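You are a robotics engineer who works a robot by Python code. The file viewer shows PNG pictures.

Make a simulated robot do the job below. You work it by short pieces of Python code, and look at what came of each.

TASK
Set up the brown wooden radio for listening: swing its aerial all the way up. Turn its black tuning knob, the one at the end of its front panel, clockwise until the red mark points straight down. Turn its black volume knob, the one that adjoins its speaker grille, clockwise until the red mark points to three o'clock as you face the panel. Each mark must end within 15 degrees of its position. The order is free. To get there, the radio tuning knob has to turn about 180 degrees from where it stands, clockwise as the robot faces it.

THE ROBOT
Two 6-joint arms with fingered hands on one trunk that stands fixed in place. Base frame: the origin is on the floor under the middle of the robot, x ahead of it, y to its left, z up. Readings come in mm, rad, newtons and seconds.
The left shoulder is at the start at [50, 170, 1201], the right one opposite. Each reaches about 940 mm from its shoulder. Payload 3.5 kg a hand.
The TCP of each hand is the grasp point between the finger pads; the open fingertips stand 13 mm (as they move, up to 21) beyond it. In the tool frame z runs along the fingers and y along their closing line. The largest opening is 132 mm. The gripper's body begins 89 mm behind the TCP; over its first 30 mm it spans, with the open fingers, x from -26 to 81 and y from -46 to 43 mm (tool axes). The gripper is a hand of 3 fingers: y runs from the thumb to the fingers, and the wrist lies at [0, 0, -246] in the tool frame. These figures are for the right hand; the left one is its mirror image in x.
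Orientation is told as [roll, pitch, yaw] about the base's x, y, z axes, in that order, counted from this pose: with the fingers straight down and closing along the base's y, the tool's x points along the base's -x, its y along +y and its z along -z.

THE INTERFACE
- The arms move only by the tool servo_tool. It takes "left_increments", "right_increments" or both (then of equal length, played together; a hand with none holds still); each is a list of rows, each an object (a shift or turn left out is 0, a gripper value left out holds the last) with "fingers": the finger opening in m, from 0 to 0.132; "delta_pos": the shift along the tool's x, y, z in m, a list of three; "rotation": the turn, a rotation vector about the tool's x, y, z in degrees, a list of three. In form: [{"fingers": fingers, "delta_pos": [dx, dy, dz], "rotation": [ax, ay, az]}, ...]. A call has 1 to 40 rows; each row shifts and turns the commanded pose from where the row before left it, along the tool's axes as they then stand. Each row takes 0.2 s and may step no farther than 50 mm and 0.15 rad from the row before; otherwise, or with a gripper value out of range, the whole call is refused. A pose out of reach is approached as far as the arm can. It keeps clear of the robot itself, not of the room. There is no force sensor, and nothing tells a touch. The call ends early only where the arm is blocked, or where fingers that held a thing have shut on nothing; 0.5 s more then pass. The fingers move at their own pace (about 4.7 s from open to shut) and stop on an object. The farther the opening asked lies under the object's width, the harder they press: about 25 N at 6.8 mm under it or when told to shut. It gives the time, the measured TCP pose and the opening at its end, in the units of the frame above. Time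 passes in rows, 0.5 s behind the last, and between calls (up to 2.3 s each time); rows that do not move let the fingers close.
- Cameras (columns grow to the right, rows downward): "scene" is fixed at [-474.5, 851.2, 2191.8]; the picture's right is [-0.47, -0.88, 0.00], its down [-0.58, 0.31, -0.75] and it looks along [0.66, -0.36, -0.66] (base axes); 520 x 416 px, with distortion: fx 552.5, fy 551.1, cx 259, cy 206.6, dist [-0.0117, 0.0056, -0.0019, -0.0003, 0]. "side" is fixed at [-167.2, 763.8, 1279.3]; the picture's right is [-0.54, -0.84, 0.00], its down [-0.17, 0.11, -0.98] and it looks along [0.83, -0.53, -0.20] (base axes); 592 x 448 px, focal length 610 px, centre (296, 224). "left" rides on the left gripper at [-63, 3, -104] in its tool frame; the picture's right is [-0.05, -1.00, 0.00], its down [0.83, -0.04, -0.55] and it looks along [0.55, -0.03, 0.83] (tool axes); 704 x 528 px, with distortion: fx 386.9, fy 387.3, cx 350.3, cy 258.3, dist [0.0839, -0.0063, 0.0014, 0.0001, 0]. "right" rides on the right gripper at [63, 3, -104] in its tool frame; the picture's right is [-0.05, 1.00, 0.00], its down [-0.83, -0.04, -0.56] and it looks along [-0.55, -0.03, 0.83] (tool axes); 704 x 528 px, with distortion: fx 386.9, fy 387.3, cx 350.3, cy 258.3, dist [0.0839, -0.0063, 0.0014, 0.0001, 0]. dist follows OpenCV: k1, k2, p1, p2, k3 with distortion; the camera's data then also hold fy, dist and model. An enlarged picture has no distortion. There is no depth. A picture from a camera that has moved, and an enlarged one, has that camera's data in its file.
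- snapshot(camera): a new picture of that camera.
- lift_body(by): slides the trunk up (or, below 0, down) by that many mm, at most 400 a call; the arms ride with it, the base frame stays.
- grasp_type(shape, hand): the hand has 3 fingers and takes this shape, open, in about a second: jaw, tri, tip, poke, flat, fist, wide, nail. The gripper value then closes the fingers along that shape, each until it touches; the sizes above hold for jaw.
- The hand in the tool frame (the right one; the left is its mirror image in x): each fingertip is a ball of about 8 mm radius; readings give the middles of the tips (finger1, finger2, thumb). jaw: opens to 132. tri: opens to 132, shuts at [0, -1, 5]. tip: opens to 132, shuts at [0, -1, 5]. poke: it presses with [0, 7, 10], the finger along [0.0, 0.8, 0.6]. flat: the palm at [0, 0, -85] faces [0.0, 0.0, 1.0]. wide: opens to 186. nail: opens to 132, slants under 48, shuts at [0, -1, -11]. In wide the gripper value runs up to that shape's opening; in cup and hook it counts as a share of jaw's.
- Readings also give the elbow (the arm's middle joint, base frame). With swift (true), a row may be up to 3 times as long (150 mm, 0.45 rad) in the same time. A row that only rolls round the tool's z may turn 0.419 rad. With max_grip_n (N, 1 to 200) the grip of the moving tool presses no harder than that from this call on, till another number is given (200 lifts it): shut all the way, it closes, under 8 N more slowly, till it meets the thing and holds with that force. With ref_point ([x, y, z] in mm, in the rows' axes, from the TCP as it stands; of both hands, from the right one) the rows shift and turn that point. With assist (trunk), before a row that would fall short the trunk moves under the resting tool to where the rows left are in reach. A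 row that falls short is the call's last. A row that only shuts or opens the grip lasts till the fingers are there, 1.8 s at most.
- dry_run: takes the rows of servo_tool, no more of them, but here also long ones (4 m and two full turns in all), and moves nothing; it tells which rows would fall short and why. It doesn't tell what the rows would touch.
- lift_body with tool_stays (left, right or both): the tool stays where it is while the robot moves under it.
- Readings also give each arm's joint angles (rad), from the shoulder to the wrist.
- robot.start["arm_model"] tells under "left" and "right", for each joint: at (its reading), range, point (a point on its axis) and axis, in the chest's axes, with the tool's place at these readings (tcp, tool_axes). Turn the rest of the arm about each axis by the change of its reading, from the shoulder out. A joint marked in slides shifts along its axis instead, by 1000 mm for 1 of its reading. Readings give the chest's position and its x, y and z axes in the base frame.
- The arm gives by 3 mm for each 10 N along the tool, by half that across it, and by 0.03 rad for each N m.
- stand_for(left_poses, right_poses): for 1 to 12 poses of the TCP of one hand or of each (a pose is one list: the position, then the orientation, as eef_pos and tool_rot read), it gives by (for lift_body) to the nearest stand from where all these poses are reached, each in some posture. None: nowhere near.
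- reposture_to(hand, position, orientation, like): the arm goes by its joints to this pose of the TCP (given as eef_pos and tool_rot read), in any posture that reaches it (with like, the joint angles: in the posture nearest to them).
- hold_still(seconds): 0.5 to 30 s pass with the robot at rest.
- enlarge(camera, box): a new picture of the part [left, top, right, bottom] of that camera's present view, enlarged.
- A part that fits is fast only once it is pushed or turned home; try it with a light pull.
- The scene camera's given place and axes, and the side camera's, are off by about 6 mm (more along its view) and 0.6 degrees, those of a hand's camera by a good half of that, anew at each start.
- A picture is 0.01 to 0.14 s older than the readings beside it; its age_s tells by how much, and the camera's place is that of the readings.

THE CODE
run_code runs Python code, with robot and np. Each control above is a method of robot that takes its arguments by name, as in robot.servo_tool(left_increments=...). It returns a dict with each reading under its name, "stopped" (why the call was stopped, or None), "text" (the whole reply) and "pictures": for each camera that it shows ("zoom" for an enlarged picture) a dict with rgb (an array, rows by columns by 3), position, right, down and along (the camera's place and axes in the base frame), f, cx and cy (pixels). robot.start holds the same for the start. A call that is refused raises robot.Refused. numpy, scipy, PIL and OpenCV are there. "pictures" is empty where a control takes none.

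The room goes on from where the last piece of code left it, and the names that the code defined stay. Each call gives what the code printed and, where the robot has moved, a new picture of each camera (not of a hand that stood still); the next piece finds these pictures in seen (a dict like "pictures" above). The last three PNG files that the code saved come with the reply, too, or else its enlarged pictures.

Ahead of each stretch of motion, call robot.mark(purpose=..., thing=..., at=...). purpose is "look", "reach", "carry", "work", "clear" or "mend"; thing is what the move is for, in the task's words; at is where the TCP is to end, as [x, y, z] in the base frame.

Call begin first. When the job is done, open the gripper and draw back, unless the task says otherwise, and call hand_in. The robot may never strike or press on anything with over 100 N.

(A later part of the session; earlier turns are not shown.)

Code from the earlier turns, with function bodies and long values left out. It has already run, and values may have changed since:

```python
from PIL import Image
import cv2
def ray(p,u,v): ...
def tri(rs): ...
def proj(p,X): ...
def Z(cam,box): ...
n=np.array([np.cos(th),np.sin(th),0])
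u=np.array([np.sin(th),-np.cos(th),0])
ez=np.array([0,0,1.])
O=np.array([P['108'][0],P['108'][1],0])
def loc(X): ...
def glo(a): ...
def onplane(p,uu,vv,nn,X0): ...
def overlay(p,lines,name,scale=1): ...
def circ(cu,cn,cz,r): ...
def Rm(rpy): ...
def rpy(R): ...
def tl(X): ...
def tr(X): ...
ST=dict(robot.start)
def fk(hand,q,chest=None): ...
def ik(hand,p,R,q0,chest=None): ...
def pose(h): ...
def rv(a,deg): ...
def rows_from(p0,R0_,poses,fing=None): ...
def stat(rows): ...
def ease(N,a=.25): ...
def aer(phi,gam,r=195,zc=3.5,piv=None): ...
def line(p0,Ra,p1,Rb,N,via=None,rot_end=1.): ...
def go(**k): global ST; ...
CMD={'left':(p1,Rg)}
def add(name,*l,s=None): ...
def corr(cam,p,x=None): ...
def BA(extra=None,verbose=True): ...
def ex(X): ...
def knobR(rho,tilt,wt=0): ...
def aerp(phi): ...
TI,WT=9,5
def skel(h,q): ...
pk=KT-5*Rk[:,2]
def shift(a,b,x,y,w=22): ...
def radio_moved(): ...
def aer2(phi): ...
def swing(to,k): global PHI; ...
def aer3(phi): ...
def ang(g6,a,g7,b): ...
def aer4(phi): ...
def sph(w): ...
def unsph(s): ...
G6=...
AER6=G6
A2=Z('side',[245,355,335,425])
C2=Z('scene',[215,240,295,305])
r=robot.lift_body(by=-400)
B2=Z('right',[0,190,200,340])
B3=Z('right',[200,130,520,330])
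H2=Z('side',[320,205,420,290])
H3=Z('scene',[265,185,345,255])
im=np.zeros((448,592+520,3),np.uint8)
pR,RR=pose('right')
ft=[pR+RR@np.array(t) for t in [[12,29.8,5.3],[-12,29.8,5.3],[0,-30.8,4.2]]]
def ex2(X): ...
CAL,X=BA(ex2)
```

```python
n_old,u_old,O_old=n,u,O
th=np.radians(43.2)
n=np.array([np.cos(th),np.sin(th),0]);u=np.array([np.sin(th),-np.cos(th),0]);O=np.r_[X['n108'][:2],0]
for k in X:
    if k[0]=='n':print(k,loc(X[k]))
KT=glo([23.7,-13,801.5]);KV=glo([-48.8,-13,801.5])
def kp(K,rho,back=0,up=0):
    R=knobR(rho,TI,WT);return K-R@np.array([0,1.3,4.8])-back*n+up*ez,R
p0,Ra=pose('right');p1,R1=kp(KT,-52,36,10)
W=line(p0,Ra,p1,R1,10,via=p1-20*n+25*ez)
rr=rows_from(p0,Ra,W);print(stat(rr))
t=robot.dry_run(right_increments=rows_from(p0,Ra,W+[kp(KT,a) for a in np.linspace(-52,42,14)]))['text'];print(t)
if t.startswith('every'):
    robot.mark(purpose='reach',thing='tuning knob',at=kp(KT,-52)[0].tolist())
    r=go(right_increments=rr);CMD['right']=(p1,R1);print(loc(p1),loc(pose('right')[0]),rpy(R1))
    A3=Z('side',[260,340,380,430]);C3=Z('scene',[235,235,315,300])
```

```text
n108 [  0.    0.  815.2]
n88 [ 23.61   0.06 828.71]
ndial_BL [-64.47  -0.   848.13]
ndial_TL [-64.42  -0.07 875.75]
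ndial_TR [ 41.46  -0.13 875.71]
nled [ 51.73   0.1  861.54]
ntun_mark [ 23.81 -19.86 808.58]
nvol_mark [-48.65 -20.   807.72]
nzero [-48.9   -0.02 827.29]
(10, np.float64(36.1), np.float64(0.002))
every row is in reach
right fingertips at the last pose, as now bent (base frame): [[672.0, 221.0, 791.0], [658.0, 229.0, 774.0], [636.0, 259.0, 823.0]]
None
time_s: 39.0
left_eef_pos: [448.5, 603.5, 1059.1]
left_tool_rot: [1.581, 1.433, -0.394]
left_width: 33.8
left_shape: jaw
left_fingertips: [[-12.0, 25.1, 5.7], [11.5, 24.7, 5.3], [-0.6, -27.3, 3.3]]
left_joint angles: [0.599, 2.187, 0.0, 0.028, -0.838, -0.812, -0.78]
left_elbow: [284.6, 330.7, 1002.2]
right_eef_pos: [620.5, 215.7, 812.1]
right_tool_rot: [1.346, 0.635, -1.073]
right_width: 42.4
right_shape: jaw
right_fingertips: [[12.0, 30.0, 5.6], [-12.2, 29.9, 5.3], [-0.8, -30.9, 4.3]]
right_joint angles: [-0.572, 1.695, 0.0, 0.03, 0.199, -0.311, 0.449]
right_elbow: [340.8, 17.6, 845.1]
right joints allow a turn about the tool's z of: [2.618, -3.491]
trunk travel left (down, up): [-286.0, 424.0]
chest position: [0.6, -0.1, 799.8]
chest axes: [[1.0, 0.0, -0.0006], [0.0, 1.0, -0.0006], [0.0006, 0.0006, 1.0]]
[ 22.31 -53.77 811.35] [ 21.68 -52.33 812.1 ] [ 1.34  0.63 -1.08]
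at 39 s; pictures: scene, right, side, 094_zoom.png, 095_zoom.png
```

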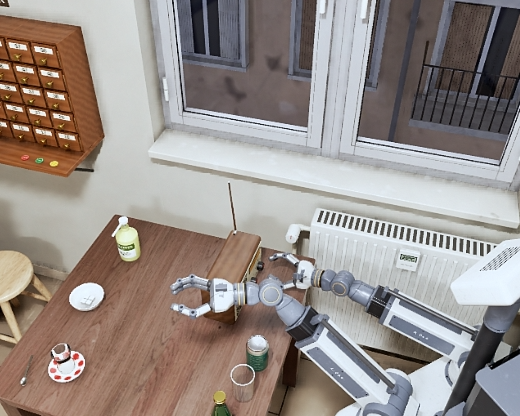

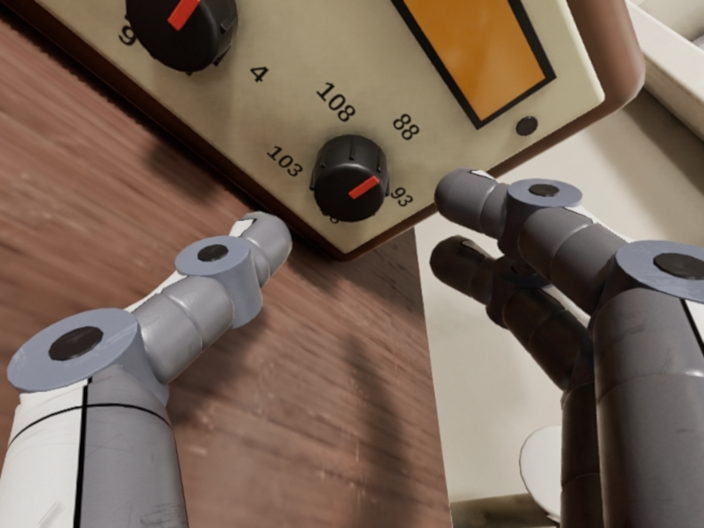

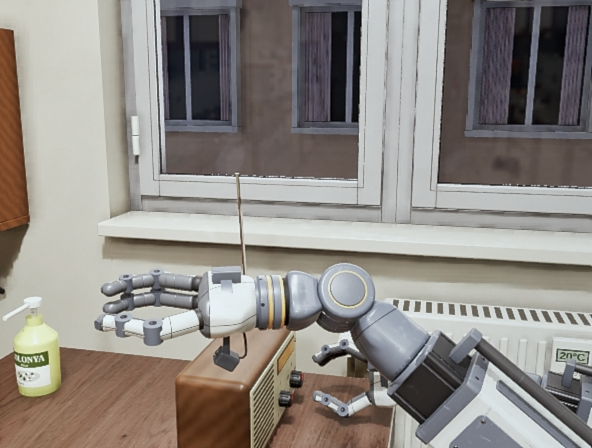

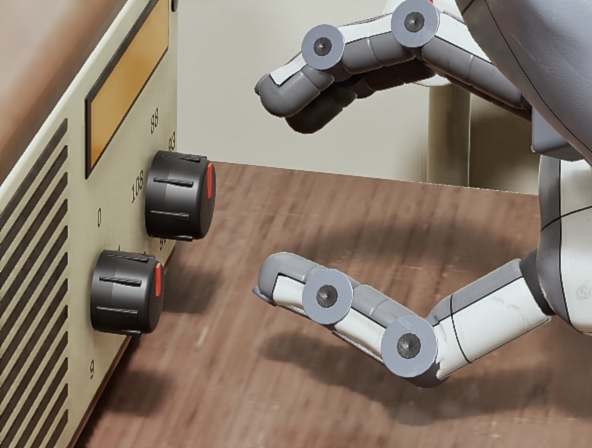

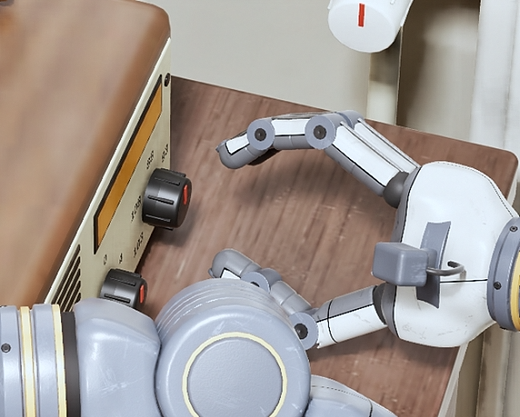

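```python
S3=dict(seen)
B4=Z('right',[230,60,450,280])
def rect(p,nn,u0,u1,z0,z1,s=6,cam='right'):
    uu,zz=np.meshgrid(np.arange(u0,u1,1/s),np.arange(z1,z0,-1/s))
    Pw=O+uu.reshape(-1,1)*u+nn*n+zz.reshape(-1,1)*ez
    q=proj(corr(cam,p),Pw).reshape(*uu.shape,2).astype(np.float32)
    return cv2.remap(p['rgb'],q[...,0],q[...,1],cv2.INTER_CUBIC),uu,zz
def mark(p,K,nn=-20):
    c=loc(K);im,uu,zz=rect(p,nn,c[0]-25,c[0]+25,c[2]-25,c[2]+25,10)
    f=im.astype(int);m=(f[...,0]>90)&(f[...,0]>2.2*f[...,1])&(f[...,0]>2.4*f[...,2])
    k,lab,stt,_=cv2.connectedComponentsWithStats(m.astype(np.uint8))
    if k<2:print('no mark');return im
    m=lab==1+stt[1:,4].argmax()
    q=np.c_[uu[m],zz[m]];cm=q.mean(0);w,V=np.linalg.eigh(np.cov(q.T));d=V[:,1]*np.sign(V[:,1]@(cm-c[[0,2]]))
    print('mark centre',cm,'angle cw from up %.1f'%(np.degrees(np.arctan2(d[0],d[1]))%360),'size',np.sqrt(12*w))
    cv2.drawMarker(im,(250,250),(0,255,0));cv2.circle(im,(250,250),130,(0,255,0));return im
a=mark(B4,KT);b_=mark(S3['right'],KV);Image.fromarray(np.hstack([b_,a])).save('a.png')
im,_,_=rect(S3['right'],0,-70,85,735,850,5)
for k in ('n88','n108','nled'):
    l=loc(X[k]);cv2.drawMarker(im,(int((l[0]+70)*5),int((850-l[2])*5)),(0,255,0))
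for z in (750,760,770):cv2.line(im,(0,(850-z)*5),(300,(850-z)*5),(0,255,0))
Image.fromarray(im).save('b.png');Image.fromarray(B4['rgb']).save('c.png')
```

```text
mark centre [ 23.55 808.37] angle cw from up 359.8 size [ 3.58 11.92]
mark centre [-49.08 806.43] angle cw from up 4.7 size [3.18 9.4 ]
at 39 s; pictures: a.png, b.png, c.png
```

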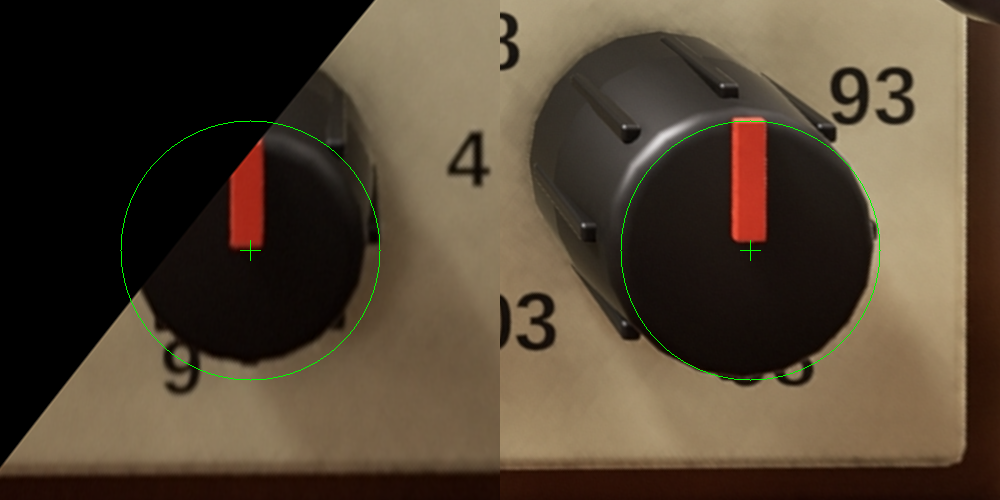

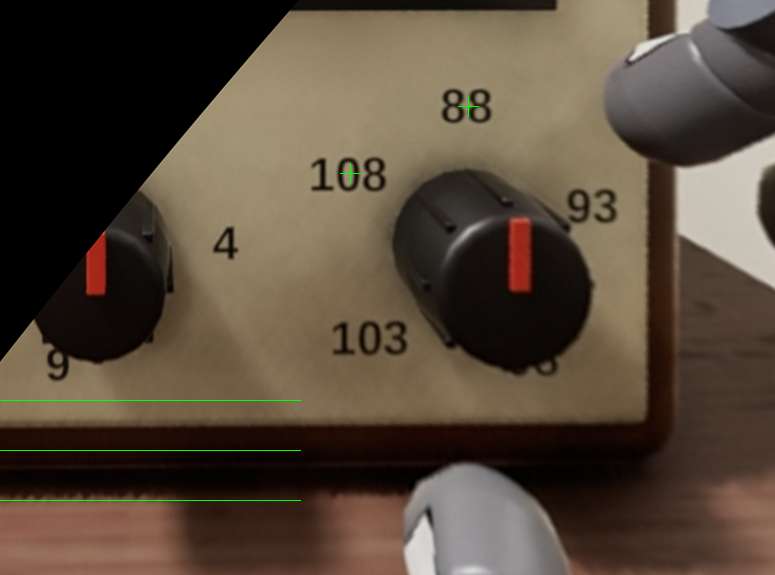

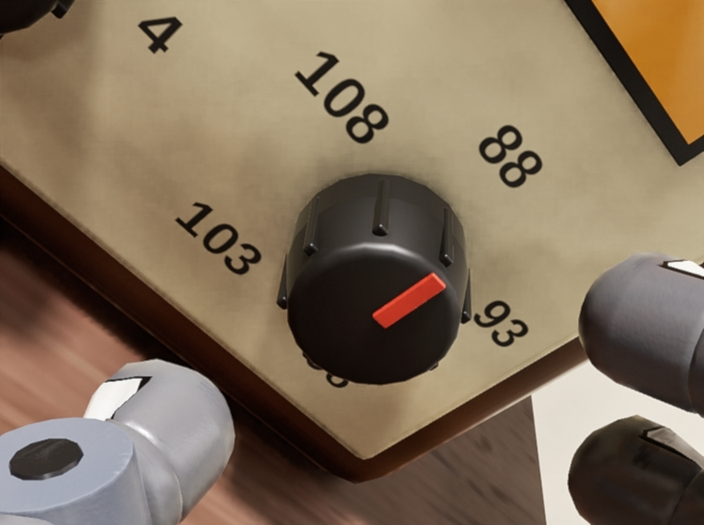

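```python
TI,WT=9,6
KT=glo([23.4,-13.5,801.6]);KV=glo([-49.0,-13.5,801.4])
p0,Ra=pose('right');p1,R1=kp(KT,-49)
robot.mark(purpose='reach',thing='tuning knob',at=p1.tolist())
W=line(p0,Ra,p1,R1,6,via=p1-20*n)
rr=rows_from(p0,Ra,W)+[{'fingers':0.}]
r=go(right_increments=rr,max_grip_n=12);print(loc(p1),loc(pose('right')[0]),rpy(R1))
def tips():
    p,R=pose('right');return np.array([loc(p+R@np.array(t)) for t in ST['right_fingertips']])
print(tips())
A3=Z('side',[260,350,380,440]);B4=Z('right',[230,100,490,320])
```

```text
None
time_s: 42.3
left_eef_pos: [448.4, 603.7, 1059.0]
left_tool_rot: [1.581, 1.433, -0.394]
left_width: 33.8
left_shape: jaw
left_fingertips: [[-12.0, 25.1, 5.7], [11.5, 24.7, 5.3], [-0.6, -27.3, 3.3]]
left_joint angles: [0.599, 2.187, 0.0, 0.028, -0.838, -0.812, -0.78]
left_elbow: [284.6, 330.7, 1002.2]
right_eef_pos: [644.8, 239.5, 801.5]
right_tool_rot: [1.306, 0.676, -1.106]
right_width: 19.1
right_shape: jaw
right_fingertips: [[11.8, 19.1, 5.7], [-12.0, 19.3, 5.5], [0.0, -17.2, 3.5]]
right_joint angles: [-0.586, 1.679, 0.0, 0.063, 0.145, -0.316, 0.548]
right_elbow: [364.9, 39.2, 842.6]
right joints allow a turn about the tool's z of: [2.443, -3.491]
trunk travel left (down, up): [-286.0, 424.0]
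chest position: [0.6, -0.0, 799.8]
chest axes: [[1.0, 0.0, -0.0006], [-0.0001, 1.0, -0.0007], [0.0006, 0.0007, 1.0]]
[ 21.98 -18.27 801.61] [ 20.97 -18.32 801.5 ] [ 1.3   0.68 -1.11]
[[ 25.3   -8.65 822.1 ]
 [ 43.2  -14.13 807.4 ]
 [ 10.14 -16.27 787.84]]
at 42 s; pictures: scene, right, side, 099_zoom.png, 100_zoom.png
```

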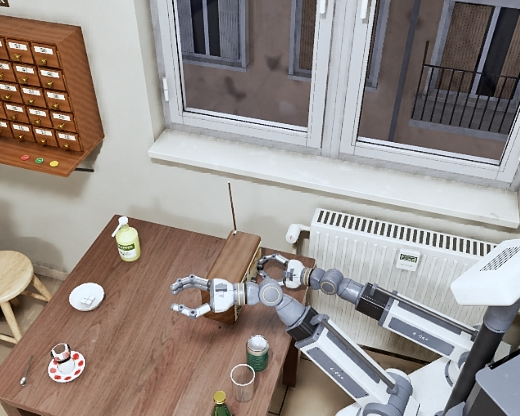

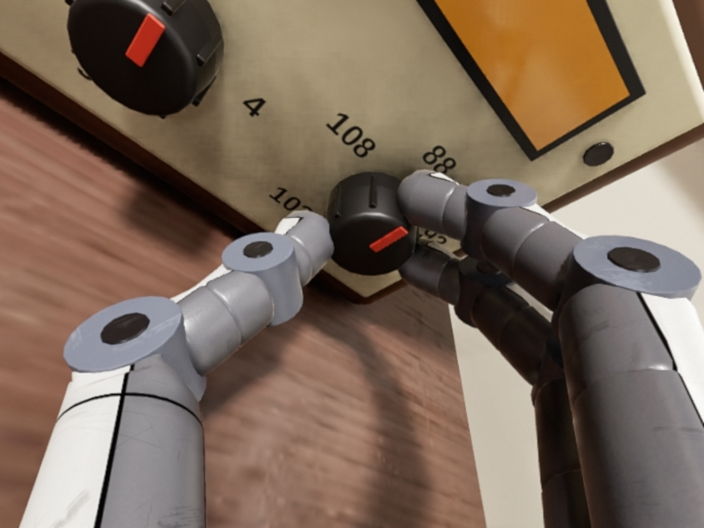

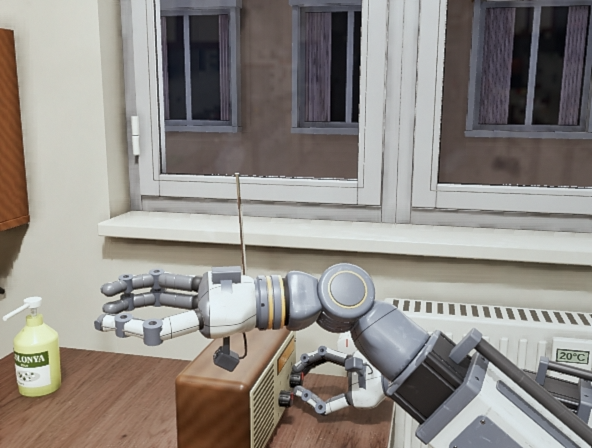

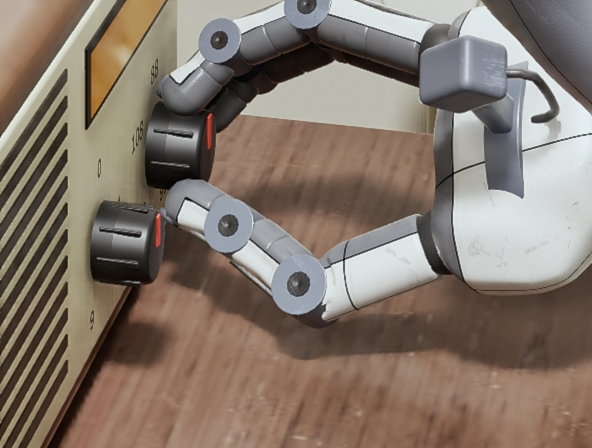

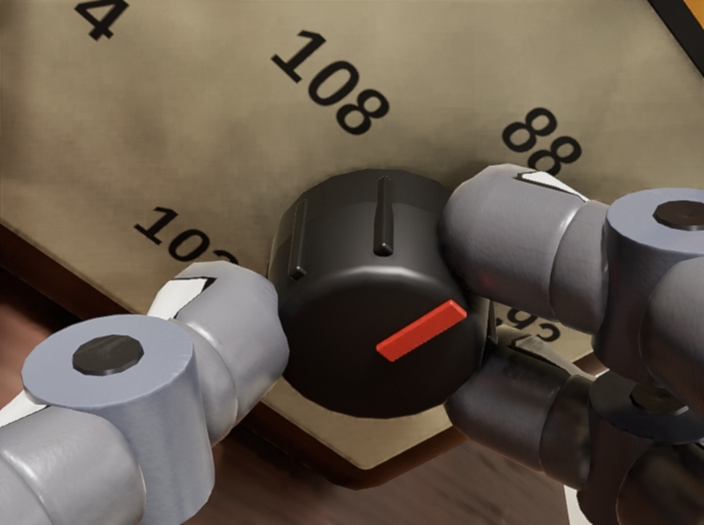

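```python
_=mark(B4,KT);_=mark(seen['right'],KV)
def kp(K,rho,back=0,up=0):
    R=knobR(rho,TI,WT);return K-R@np.array([0,2.2,4.8])-back*n+up*ez,R
robot.mark(purpose='work',thing='tuning knob',at=kp(KT,41)[0].tolist())
rr=rows_from(*kp(KT,-49),[kp(KT,a) for a in -49+90*ease(14,.25)]);print(stat(rr))
r=go(right_increments=rr);print(loc(kp(KT,41)[0]),loc(pose('right')[0]),rpy(kp(KT,41)[1]));print(tips())
A4=Z('side',[260,350,380,440]);B4=Z('right',[230,100,490,320])
print(shift(A3,A4,100,110),shift(A3,A4,60,200))
a=mark(B4,KT);Image.fromarray(a).save('a.png');Image.fromarray(A4['rgb']).save('b.png')
```

```text
mark centre [ 24.18 807.7 ] angle cw from up 360.0 size [ 3.57 12.4 ]
mark centre [-48.81 806.12] angle cw from up 0.4 size [ 3.29 10.44]
(14, np.float64(0.3), np.float64(0.137))
None
time_s: 45.4
left_eef_pos: [448.3, 603.6, 1059.1]
left_tool_rot: [1.581, 1.431, -0.394]
left_width: 33.8
left_shape: jaw
left_fingertips: [[-12.0, 25.1, 5.7], [11.5, 24.7, 5.3], [-0.6, -27.3, 3.3]]
left_joint angles: [0.599, 2.187, 0.0, 0.028, -0.838, -0.812, -0.78]
left_elbow: [284.6, 330.7, 1002.2]
right_eef_pos: [645.7, 236.6, 804.7]
right_tool_rot: [-1.249, 0.817, 2.672]
right_width: 18.8
right_shape: jaw
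right_fingertips: [[12.2, 17.1, 4.8], [-12.2, 18.1, 5.2], [0.0, -17.2, 3.5]]
right_joint angles: [-0.471, 1.688, 0.0, 0.077, 0.864, -0.513, 1.415]
right_elbow: [399.7, 8.3, 843.8]
right joints allow a turn about the tool's z of: [1.571, -4.363]
trunk travel left (down, up): [-286.0, 424.0]
chest position: [0.4, -0.1, 799.8]
chest axes: [[1.0, 0.0, -0.0004], [0.0, 1.0, -0.0007], [0.0004, 0.0007, 1.0]]
[ 22.23 -18.   804.09] [ 23.7  -19.65 804.7 ] [-1.24  0.81  2.67]
[[ 44.   -13.21 801.45]
 [ 29.02 -18.57 782.93]
 [ 10.29 -15.19 815.11]]
[-0.03  0.14  0.95] [0.03 0.05 1.  ]
mark centre [ 31.87 802.48] angle cw from up 86.6 size [ 3.34 12.34]
at 45 s; pictures: scene, right, side, a.png, b.png
```

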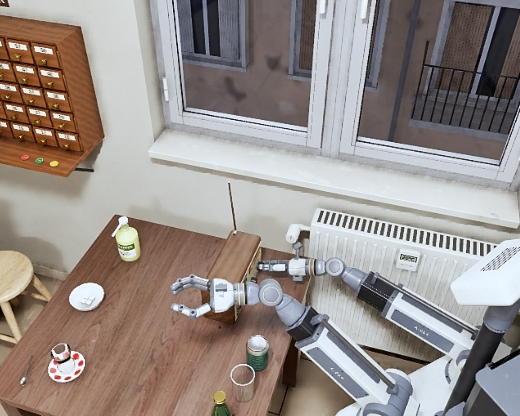

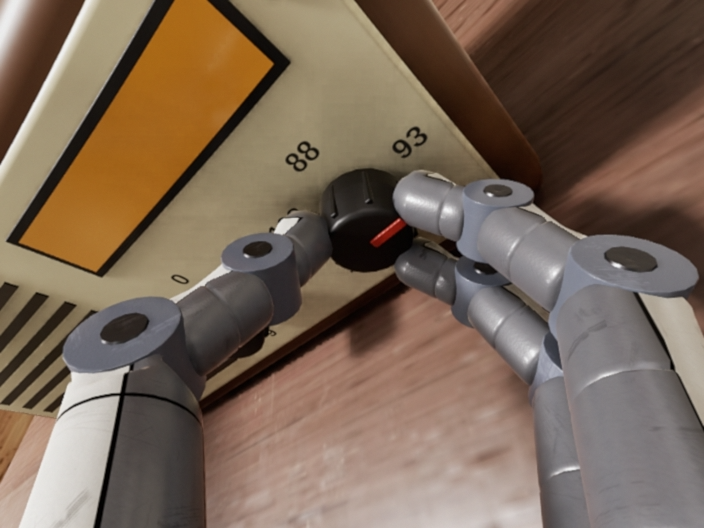

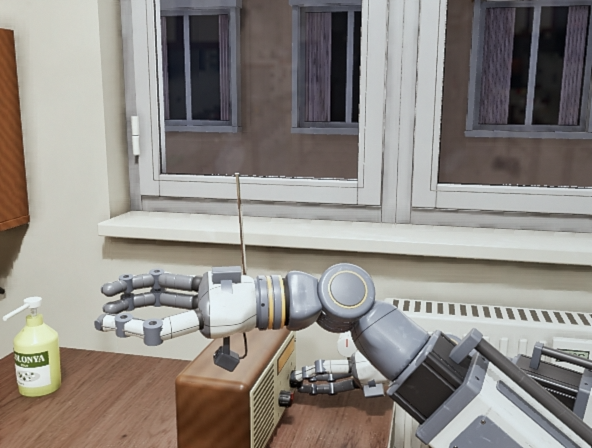

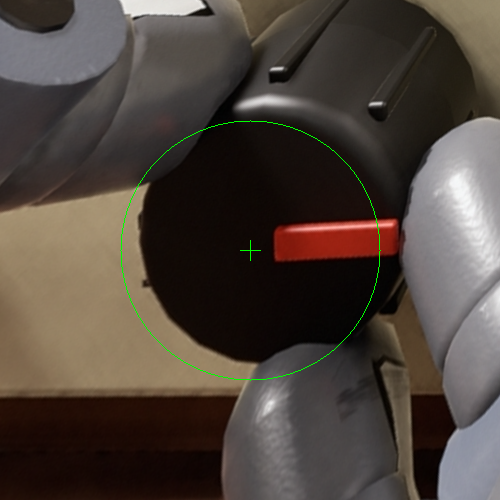

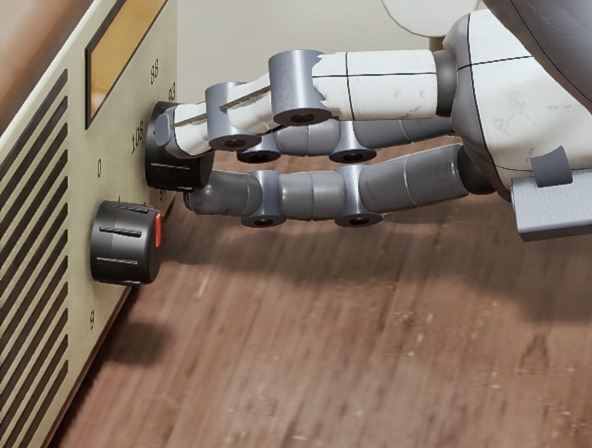

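```python
robot.mark(purpose='reach',thing='tuning knob',at=kp(KT,-50)[0].tolist())
rr=[{'fingers':.038}]+rows_from(*kp(KT,41),[kp(KT,a) for a in 41-91*ease(13,.22)])+[{'fingers':0.}];print(stat(rr))
r=go(right_increments=rr,max_grip_n=12);print(tips())
B4=Z('right',[230,100,490,320]);a=mark(B4,KT)
if r['stopped'] is None and 16<ST['right_width']<26:
    robot.mark(purpose='work',thing='tuning knob',at=kp(KT,46)[0].tolist())
    rr=rows_from(*kp(KT,-50),[kp(KT,a) for a in -50+96*ease(15,.25)]);print(stat(rr))
    r=go(right_increments=rr);print(tips())
A4=Z('side',[260,350,380,440]);B4=Z('right',[230,100,490,320])
print(shift(A3,A4,100,110),shift(A3,A4,60,200))
b_=mark(B4,KT);Image.fromarray(np.hstack([a,b_])).save('a.png');Image.fromarray(A4['rgb']).save('b.png')
```

```text
(15, np.float64(0.3), np.float64(0.145))
None
time_s: 51.0
left_eef_pos: [448.5, 603.5, 1059.1]
left_tool_rot: [1.581, 1.433, -0.394]
left_width: 33.8
left_shape: jaw
left_fingertips: [[-12.0, 25.1, 5.7], [11.5, 24.7, 5.3], [-0.6, -27.3, 3.3]]
left_joint angles: [0.599, 2.187, 0.0, 0.028, -0.838, -0.812, -0.78]
left_elbow: [284.6, 330.7, 1002.2]
right_eef_pos: [645.6, 237.8, 800.7]
right_tool_rot: [1.314, 0.66, -1.101]
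right_width: 18.3
right_shape: jaw
right_fingertips: [[12.4, 20.1, 6.6], [-11.0, 15.6, 6.4], [0.0, -18.4, 4.2]]
right_joint angles: [-0.585, 1.676, 0.0, 0.063, 0.141, -0.309, 0.532]
right_elbow: [368.0, 41.9, 843.4]
right joints allow a turn about the tool's z of: [2.443, -3.491]
trunk travel left (down, up): [-286.0, 424.0]
chest position: [0.6, -0.1, 799.9]
chest axes: [[1.0, 0.0, -0.0006], [0.0, 1.0, -0.0006], [0.0006, 0.0006, 1.0]]
[[ 27.03  -8.18 822.34]
 [ 41.87 -13.91 804.59]
 [ 11.48 -16.24 785.8 ]]
mark centre [ 31.1  800.49] angle cw from up 87.3 size [ 3.56 12.37]
(15, np.float64(0.3), np.float64(0.136))
None
time_s: 54.5
left_eef_pos: [448.3, 603.7, 1059.0]
left_tool_rot: [1.579, 1.431, -0.396]
left_width: 33.8
left_shape: jaw
left_fingertips: [[-12.0, 25.1, 5.7], [11.5, 24.7, 5.3], [-0.6, -27.3, 3.3]]
left_joint angles: [0.599, 2.187, 0.0, 0.028, -0.838, -0.812, -0.78]
left_elbow: [284.6, 330.7, 1002.2]
right_eef_pos: [645.9, 237.2, 805.1]
right_tool_rot: [-1.289, 0.728, 2.633]
right_width: 19.6
right_shape: jaw
right_fingertips: [[11.6, 18.7, 5.2], [-11.0, 15.6, 6.4], [0.0, -17.1, 2.7]]
right_joint angles: [-0.469, 1.681, 0.0, 0.077, 0.899, -0.511, 1.475]
right_elbow: [399.9, 8.2, 843.0]
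right joints allow a turn about the tool's z of: [1.396, -4.363]
trunk travel left (down, up): [-286.0, 424.0]
chest position: [0.4, -0.0, 799.8]
chest axes: [[1.0, 0.0001, -0.0004], [-0.0001, 1.0, -0.0008], [0.0004, 0.0008, 1.0]]
[[ 44.02 -12.74 798.33]
 [ 25.65 -16.48 785.27]
 [ 11.23 -15.25 816.8 ]]
[-0.04  0.18  0.94] [0.03 0.04 1.  ]
mark centre [ 23.95 795.5 ] angle cw from up 185.3 size [ 3.17 10.87]
at 54 s; pictures: scene, right, side, a.png, b.png
```

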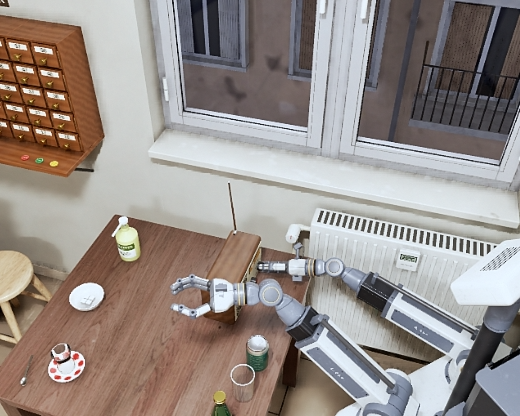

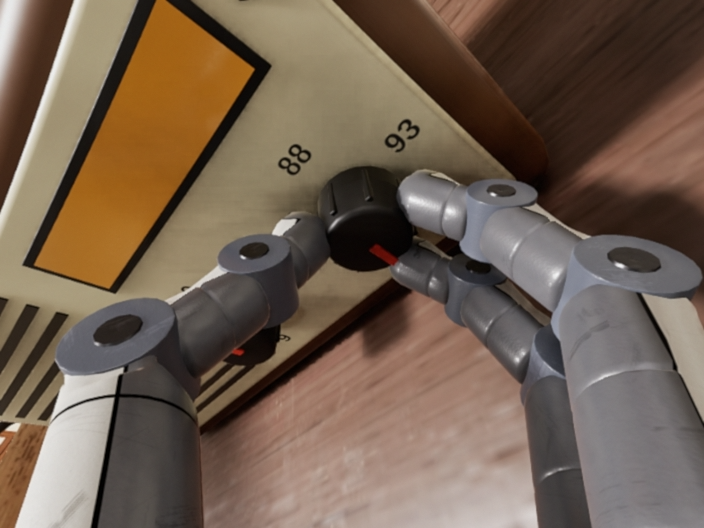

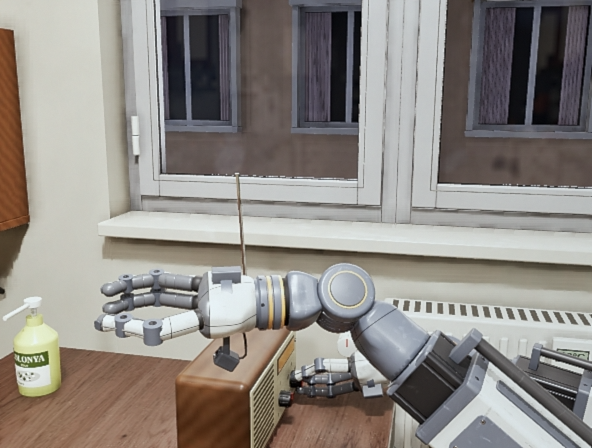

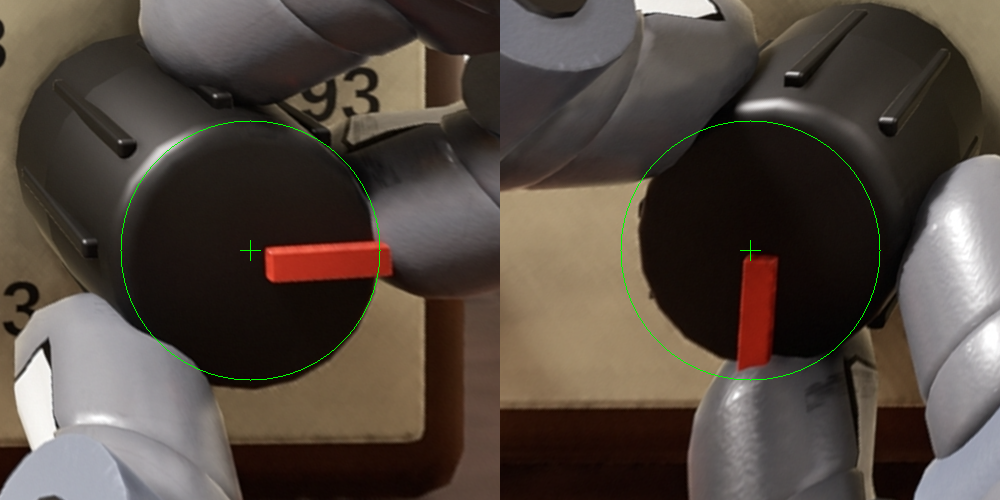

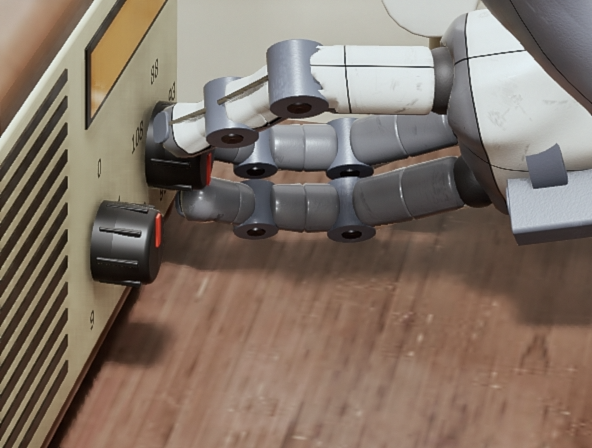

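```python
KV=glo([-49.2,-13.5,801.3])
M=15
bk=np.array([5,15,25,30,31,31,31,31,31,31,29,22,12,4,0.]);lat=np.r_[0,0,ease(9,.4),np.ones(4)];ro=46-95*np.r_[ease(14,.2),1]
W=[kp(KT+(KV-KT)*s,a,b,3*b/31) for s,a,b in zip(lat,ro,bk)]
tp=np.array([[12,27.5,5.5],[-12,27.5,5.5],[0,-28.5,4]])
def cl(p,R):
    o=[]
    for t in tp:
        l=loc(p+R@t)
        for K,rad in ((KT,15),(KV,13.5)):
            c=loc(K);o.append(np.hypot(max(np.hypot(l[0]-c[0],l[2]-c[2])-rad,0),max(-20-l[1],0))-8)
    return round(min(o),1)
print([float(cl(*w)) for w in W])
rr=[{'fingers':.040}]+rows_from(*kp(KT,46),W);print(stat(rr))
t=robot.dry_run(right_increments=rr+rows_from(*kp(KV,-49),[kp(KV,a) for a in -49+90*ease(14,.25)]))['text'];print(t)
if t.startswith('every') and min(cl(*w) for w in W)>3:
    robot.mark(purpose='reach',thing='volume knob',at=W[-1][0].tolist())
    r=go(right_increments=rr+[{'fingers':0.}],max_grip_n=12);print(loc(W[-1][0]),loc(pose('right')[0]));print(tips())
    A4=Z('side',[260,350,380,440]);B4=Z('right',[230,100,490,320])
    print(shift(A3,A4,100,110),shift(A3,A4,50,130))
    a=mark(B4,KV);b_=mark(robot.snapshot(camera='right')['pictures']['right'],KT);Image.fromarray(np.hstack([a,b_])).save('a.png');Image.fromarray(A4['rgb']).save('b.png')
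```

```text
[4.5, 6.3, 11.2, 13.2, 13.4, 13.0, 14.0, 17.8, 19.2, 18.7, 16.0, 11.0, 7.1, 6.4, 6.0]
(16, np.float64(11.5), np.float64(0.138))
every row is in reach
right fingertips at the last pose, as now bent (base frame): [[617.0, 280.0, 799.0], [602.0, 290.0, 783.0], [592.0, 304.0, 814.0]]
None
time_s: 60.5
left_eef_pos: [448.5, 603.5, 1059.0]
left_tool_rot: [1.581, 1.433, -0.394]
left_width: 33.8
left_shape: jaw
left_fingertips: [[-12.0, 25.1, 5.7], [11.5, 24.7, 5.3], [-0.6, -27.3, 3.3]]
left_joint angles: [0.599, 2.187, 0.0, 0.028, -0.838, -0.812, -0.78]
left_elbow: [284.6, 330.7, 1002.2]
right_eef_pos: [597.8, 290.0, 801.0]
right_tool_rot: [1.305, 0.677, -1.111]
right_width: 16.4
right_shape: jaw
right_fingertips: [[11.3, 17.1, 4.7], [-12.4, 14.5, 4.8], [-0.5, -18.0, 4.0]]
right_joint angles: [-0.733, 1.679, 0.0, 0.058, -0.314, -0.33, 1.016]
right_elbow: [329.5, 80.9, 842.1]
right joints allow a turn about the tool's z of: [1.92, -4.014]
trunk travel left (down, up): [-286.0, 424.0]
chest position: [0.6, -0.1, 799.8]
chest axes: [[1.0, 0.0, -0.0006], [0.0, 1.0, -0.0006], [0.0006, 0.0006, 1.0]]
[-51.21 -18.34 800.63] [-48.02 -18.01 801.  ]
[[-44.68  -9.59 819.98]
 [-28.69 -15.05 803.15]
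 [-58.94 -15.61 786.33]]
[0.06 0.03 0.94] [-0.02 -0.04  0.99]
mark centre [-48.11 808.77] angle cw from up 359.4 size [ 3.49 10.33]
mark centre [ 21.53 794.75] angle cw from up 184.0 size [4.34 8.04]
at 61 s; pictures: scene, right, side, a.png, b.png
```

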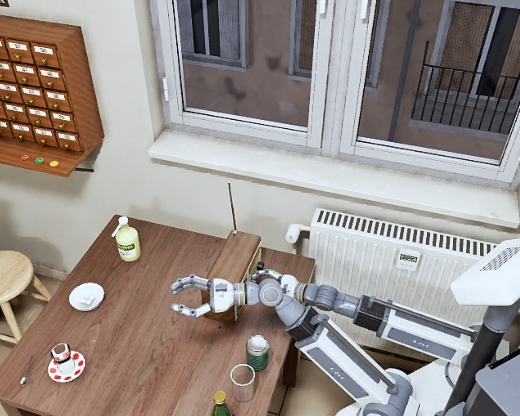

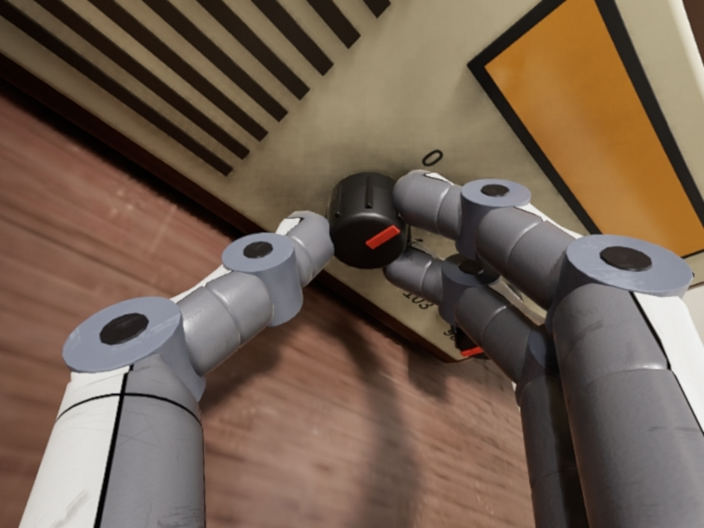

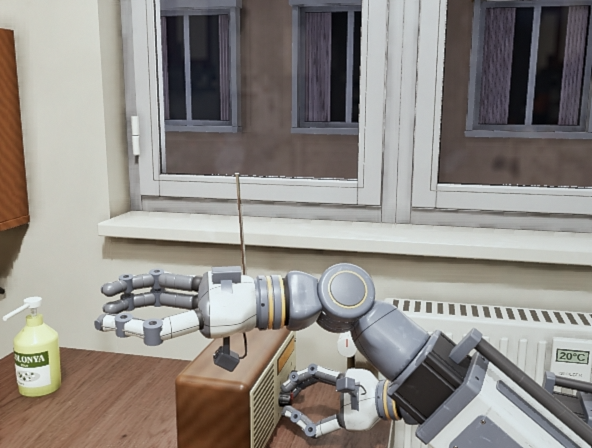

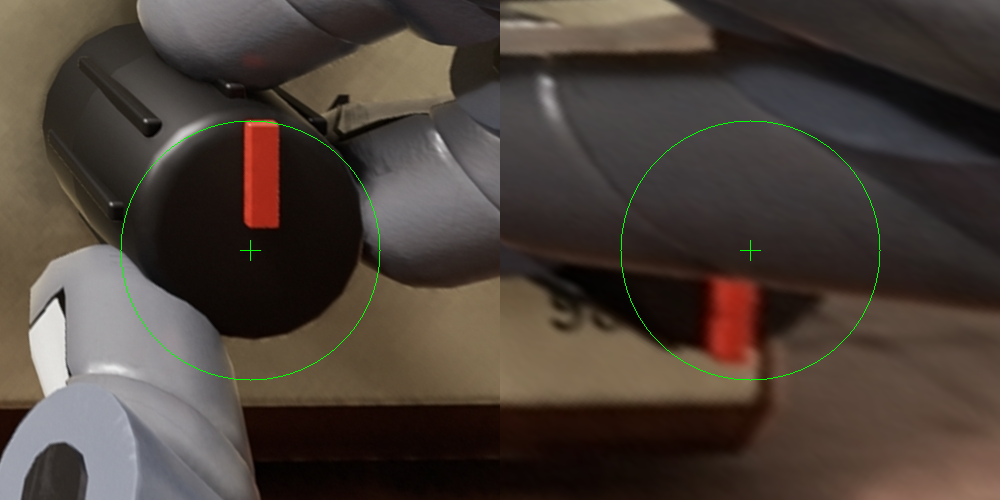

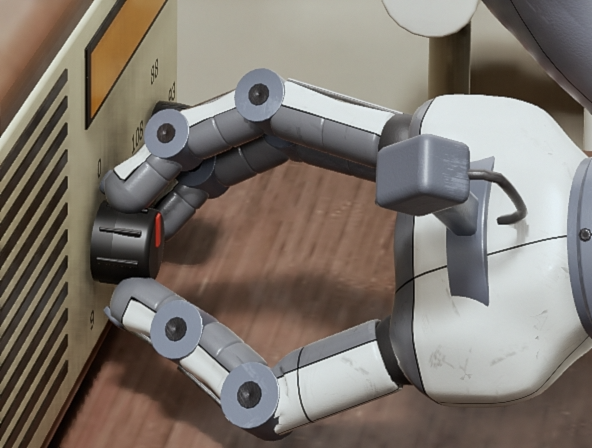

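```python
t3=np.array(ST['right_fingertips'])[:,:2]
cc=np.linalg.solve(2*(t3[1:]-t3[0]),(t3[1:]**2).sum(1)-(t3[0]**2).sum());print(cc)
def kv(rho,back=0,up=0):
    R=knobR(rho,TI,WT);return KV-R@np.array([.6,1.6,4.8])-back*n+up*ez,R
robot.mark(purpose='work',thing='volume knob',at=kv(42)[0].tolist())
rr=rows_from(*kv(-49),[kv(a) for a in -49+91*ease(14,.25)]);print(stat(rr))
r=go(right_increments=rr);print(tips())
A4=Z('side',[260,350,380,440]);B4=Z('right',[230,100,490,320])
print(shift(A3,A4,100,110),shift(A3,A4,50,130))
a=mark(B4,KV);b_=mark(robot.snapshot(camera='right')['pictures']['right'],KT);Image.fromarray(np.hstack([a,b_])).save('a.png');Image.fromarray(A4['rgb']).save('b.png')
```

```text
[1.07 1.  ]
(14, np.float64(0.2), np.float64(0.138))
None
time_s: 63.8
left_eef_pos: [448.4, 603.3, 1059.2]
left_tool_rot: [1.581, 1.433, -0.393]
left_width: 33.8
left_shape: jaw
left_fingertips: [[-12.0, 25.1, 5.7], [11.5, 24.7, 5.3], [-0.6, -27.3, 3.3]]
left_joint angles: [0.599, 2.187, 0.0, 0.028, -0.838, -0.812, -0.78]
left_elbow: [284.6, 330.7, 1002.2]
right_eef_pos: [596.7, 290.9, 803.3]
right_tool_rot: [-1.255, 0.798, 2.663]
right_width: 16.6
right_shape: jaw
right_fingertips: [[11.3, 17.1, 4.7], [-12.4, 14.5, 4.8], [-0.2, -16.8, 3.6]]
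right_joint angles: [-0.62, 1.688, 0.0, 0.063, 0.623, -0.414, 1.684]
right_elbow: [358.7, 49.0, 842.4]
right joints allow a turn about the tool's z of: [1.222, -4.712]
trunk travel left (down, up): [-286.0, 424.0]
chest position: [0.4, -0.2, 799.8]
chest axes: [[1.0, -0.0001, -0.0004], [0.0001, 1.0, -0.0005], [0.0004, 0.0005, 1.0]]
[[-29.74 -12.17 799.02]
 [-47.3  -17.39 783.76]
 [-62.46 -13.62 813.53]]
[-0.03  0.02  0.99] [-0.02 -0.05  1.  ]
mark centre [-42.95 800.44] angle cw from up 88.5 size [ 3.31 10.93]
mark centre [ 23.49 793.82] angle cw from up 183.4 size [ 3.33 12.58]
at 64 s; pictures: scene, right, side, a.png, b.png
```

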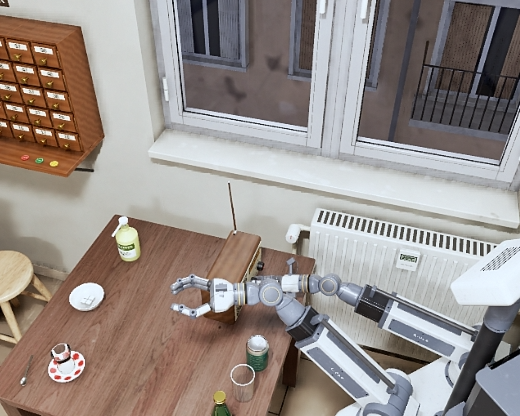

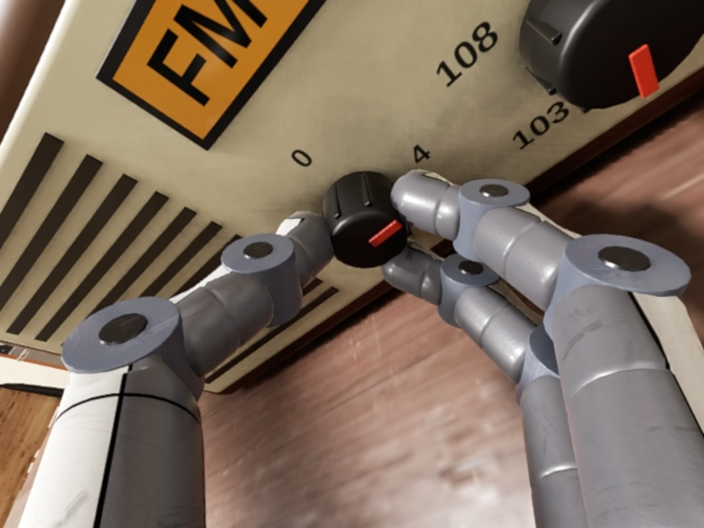

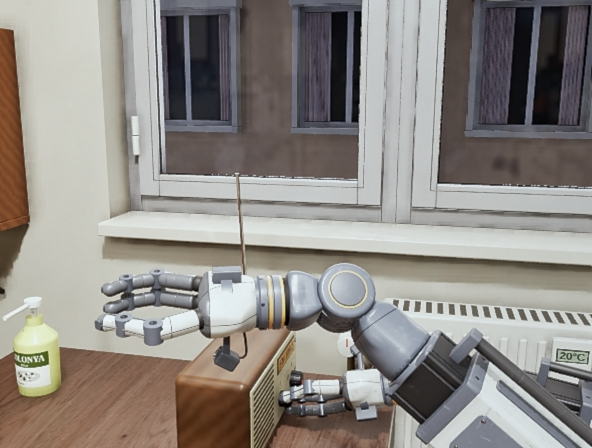

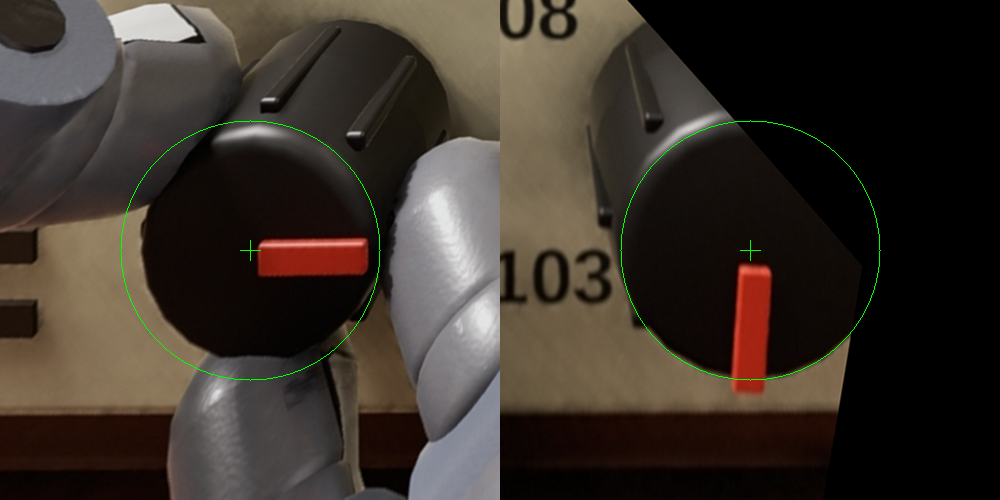

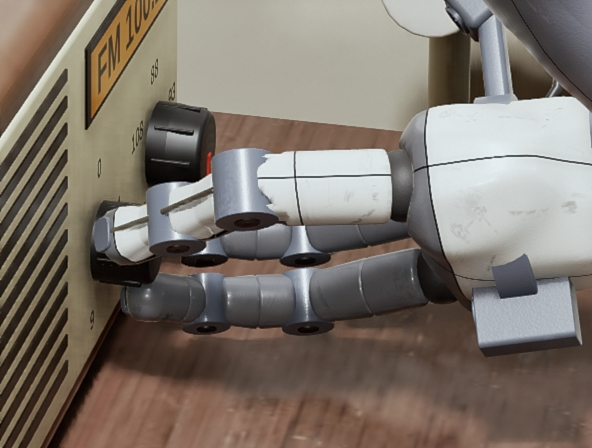

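```python
pc,Rc=kv(42)
ctrl=[pc,pc-65*n+2*ez,pc-65*n+60*ez+25*u,pc-110*n+170*ez+70*u]
W=[((1-s)**3*ctrl[0]+3*s*(1-s)**2*ctrl[1]+3*s*s*(1-s)*ctrl[2]+s**3*ctrl[3],Rc) for s in ease(14,.3)]
q=np.array(ST['right_joint angles']);o=[]
for w in W:q=ik('right',*w,q);o.append(round(q[3]*1000))
cs=[float(cl(*w)) for w in W];print(o,cs,[round(w[0][2]) for w in W])
rr=[{'fingers':.040}]+rows_from(pc,Rc,W,[None]*6+[.09]*8);print(stat(rr))
t=robot.dry_run(right_increments=rr)['text'];print(t)
if t.startswith('every') and min(cs)>3 and min(o)>5:
    robot.mark(purpose='clear',thing='volume knob',at=W[-1][0].tolist())
    r=go(right_increments=rr)
    sn=robot.snapshot(camera='right')['pictures']['right']
    c=proj(corr('right',sn),(KT+KV)/2);print(c)
    B4=Z('right',[int(max(c[0]-110,0)),int(max(c[1]-90,0)),int(min(c[0]+110,704)),int(max(c[1]+90,120))])
    a=mark(B4,KV);b_=mark(B4,KT);Image.fromarray(np.hstack([a,b_])).save('a.png')
    G6=Z('side',[205,160,295,235]);G7=Z('scene',[205,160,275,240]);print('aerial tip shift px',shift(AER6,G6,220,90,15))
    Image.fromarray(G6['rgb']).save('b.png');Image.fromarray(G7['rgb']).save('c.png')
```

```text
[61, 52, 41, 31, 23, 17, 14, 12, 13, 15, 20, 25, 29, 31] [6.7, 7.2, 13.7, 24.3, 35.7, 44.7, 54.0, 66.1, 79.9, 96.5, 117.3, 138.3, 153.9, 159.6] [803, 804, 807, 813, 822, 833, 847, 864, 884, 906, 930, 952, 967, 973]
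(15, np.float64(27.3), np.float64(0.0))
every row is in reach
right fingertips at the last pose, as now bent (base frame): [[583.0, 155.0, 968.0], [566.0, 165.0, 953.0], [559.0, 177.0, 982.0]]
None
time_s: 68.2
left_eef_pos: [448.4, 603.4, 1059.1]
left_tool_rot: [1.58, 1.435, -0.393]
left_width: 33.8
left_shape: jaw
left_fingertips: [[-12.0, 25.1, 5.7], [11.5, 24.7, 5.3], [-0.6, -27.3, 3.3]]
left_joint angles: [0.599, 2.187, 0.0, 0.028, -0.838, -0.812, -0.78]
left_elbow: [284.6, 330.7, 1002.2]
right_eef_pos: [562.7, 165.0, 971.6]
right_tool_rot: [-1.251, 0.797, 2.665]
right_width: 88.5
right_shape: jaw
right_fingertips: [[11.6, 53.1, 4.8], [-12.3, 52.5, 4.8], [0.5, -53.8, 3.9]]
right_joint angles: [-0.405, 2.1, 0.0, 0.028, 0.597, -0.867, 1.798]
right_elbow: [328.7, -51.6, 978.2]
right joints allow a turn about the tool's z of: [1.222, -4.712]
trunk travel left (down, up): [-286.0, 424.0]
chest position: [0.6, -0.2, 799.8]
chest axes: [[1.0, 0.0, -0.0006], [0.0, 1.0, -0.0005], [0.0006, 0.0005, 1.0]]
[466.07 263.19]
mark centre [-41.27 802.56] angle cw from up 87.0 size [ 3.6  11.01]
no mark
aerial tip shift px [-0.21  0.04  0.98]
at 68 s; pictures: scene, right, side, a.png, b.png, c.png
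```

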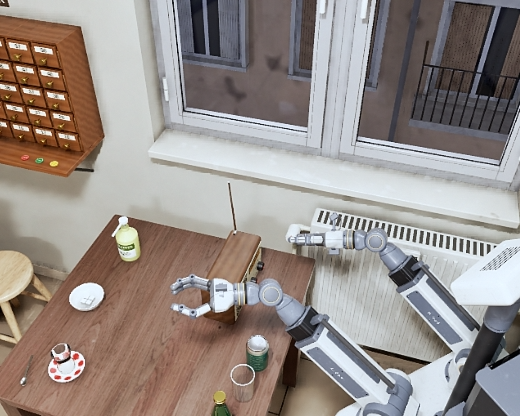

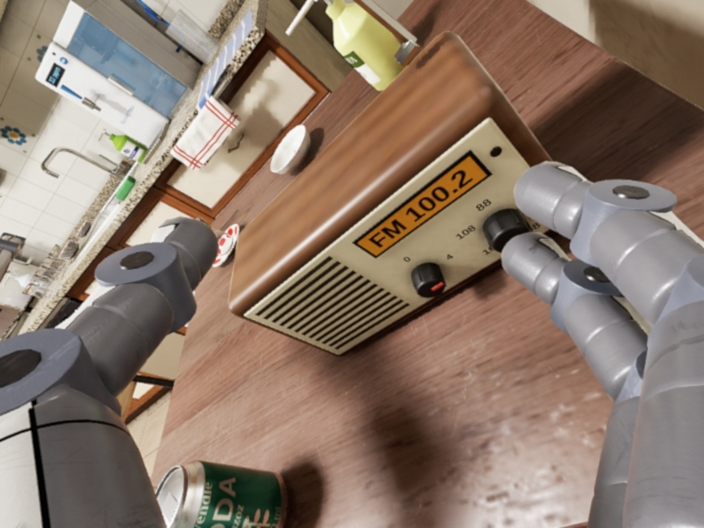

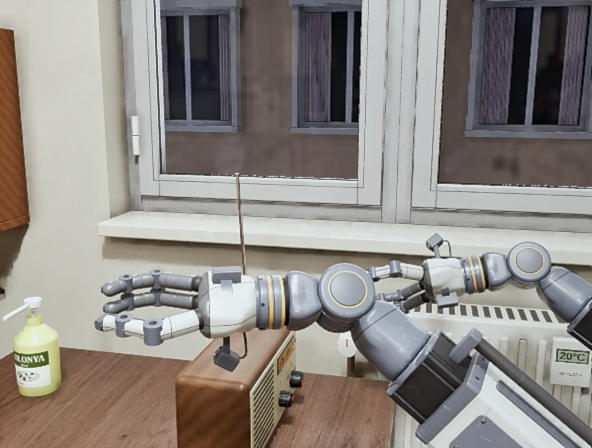

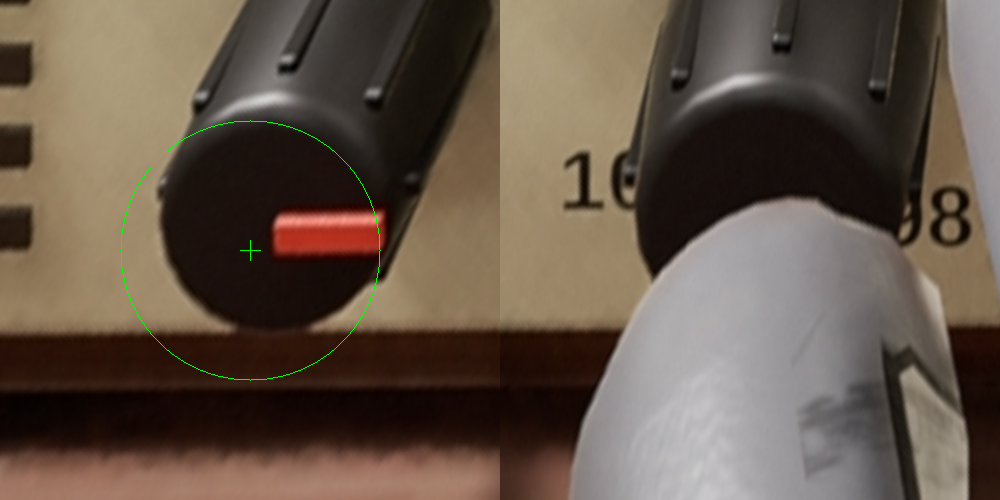

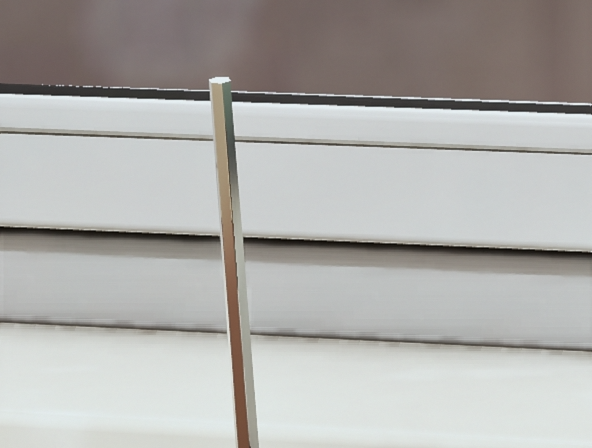

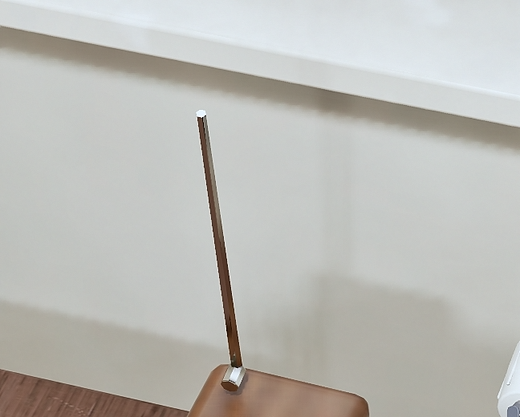

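```python
A5=Z('side',[260,350,380,440]);print('tuning knob shift since the 183 deg reading',shift(A4,A5,190,150,26))
C5=Z('scene',[225,240,305,305])
```

```text
tuning knob shift since the 183 deg reading [0.02 0.04 0.98]
at 68 s; pictures: 130_zoom.png, 131_zoom.png
```

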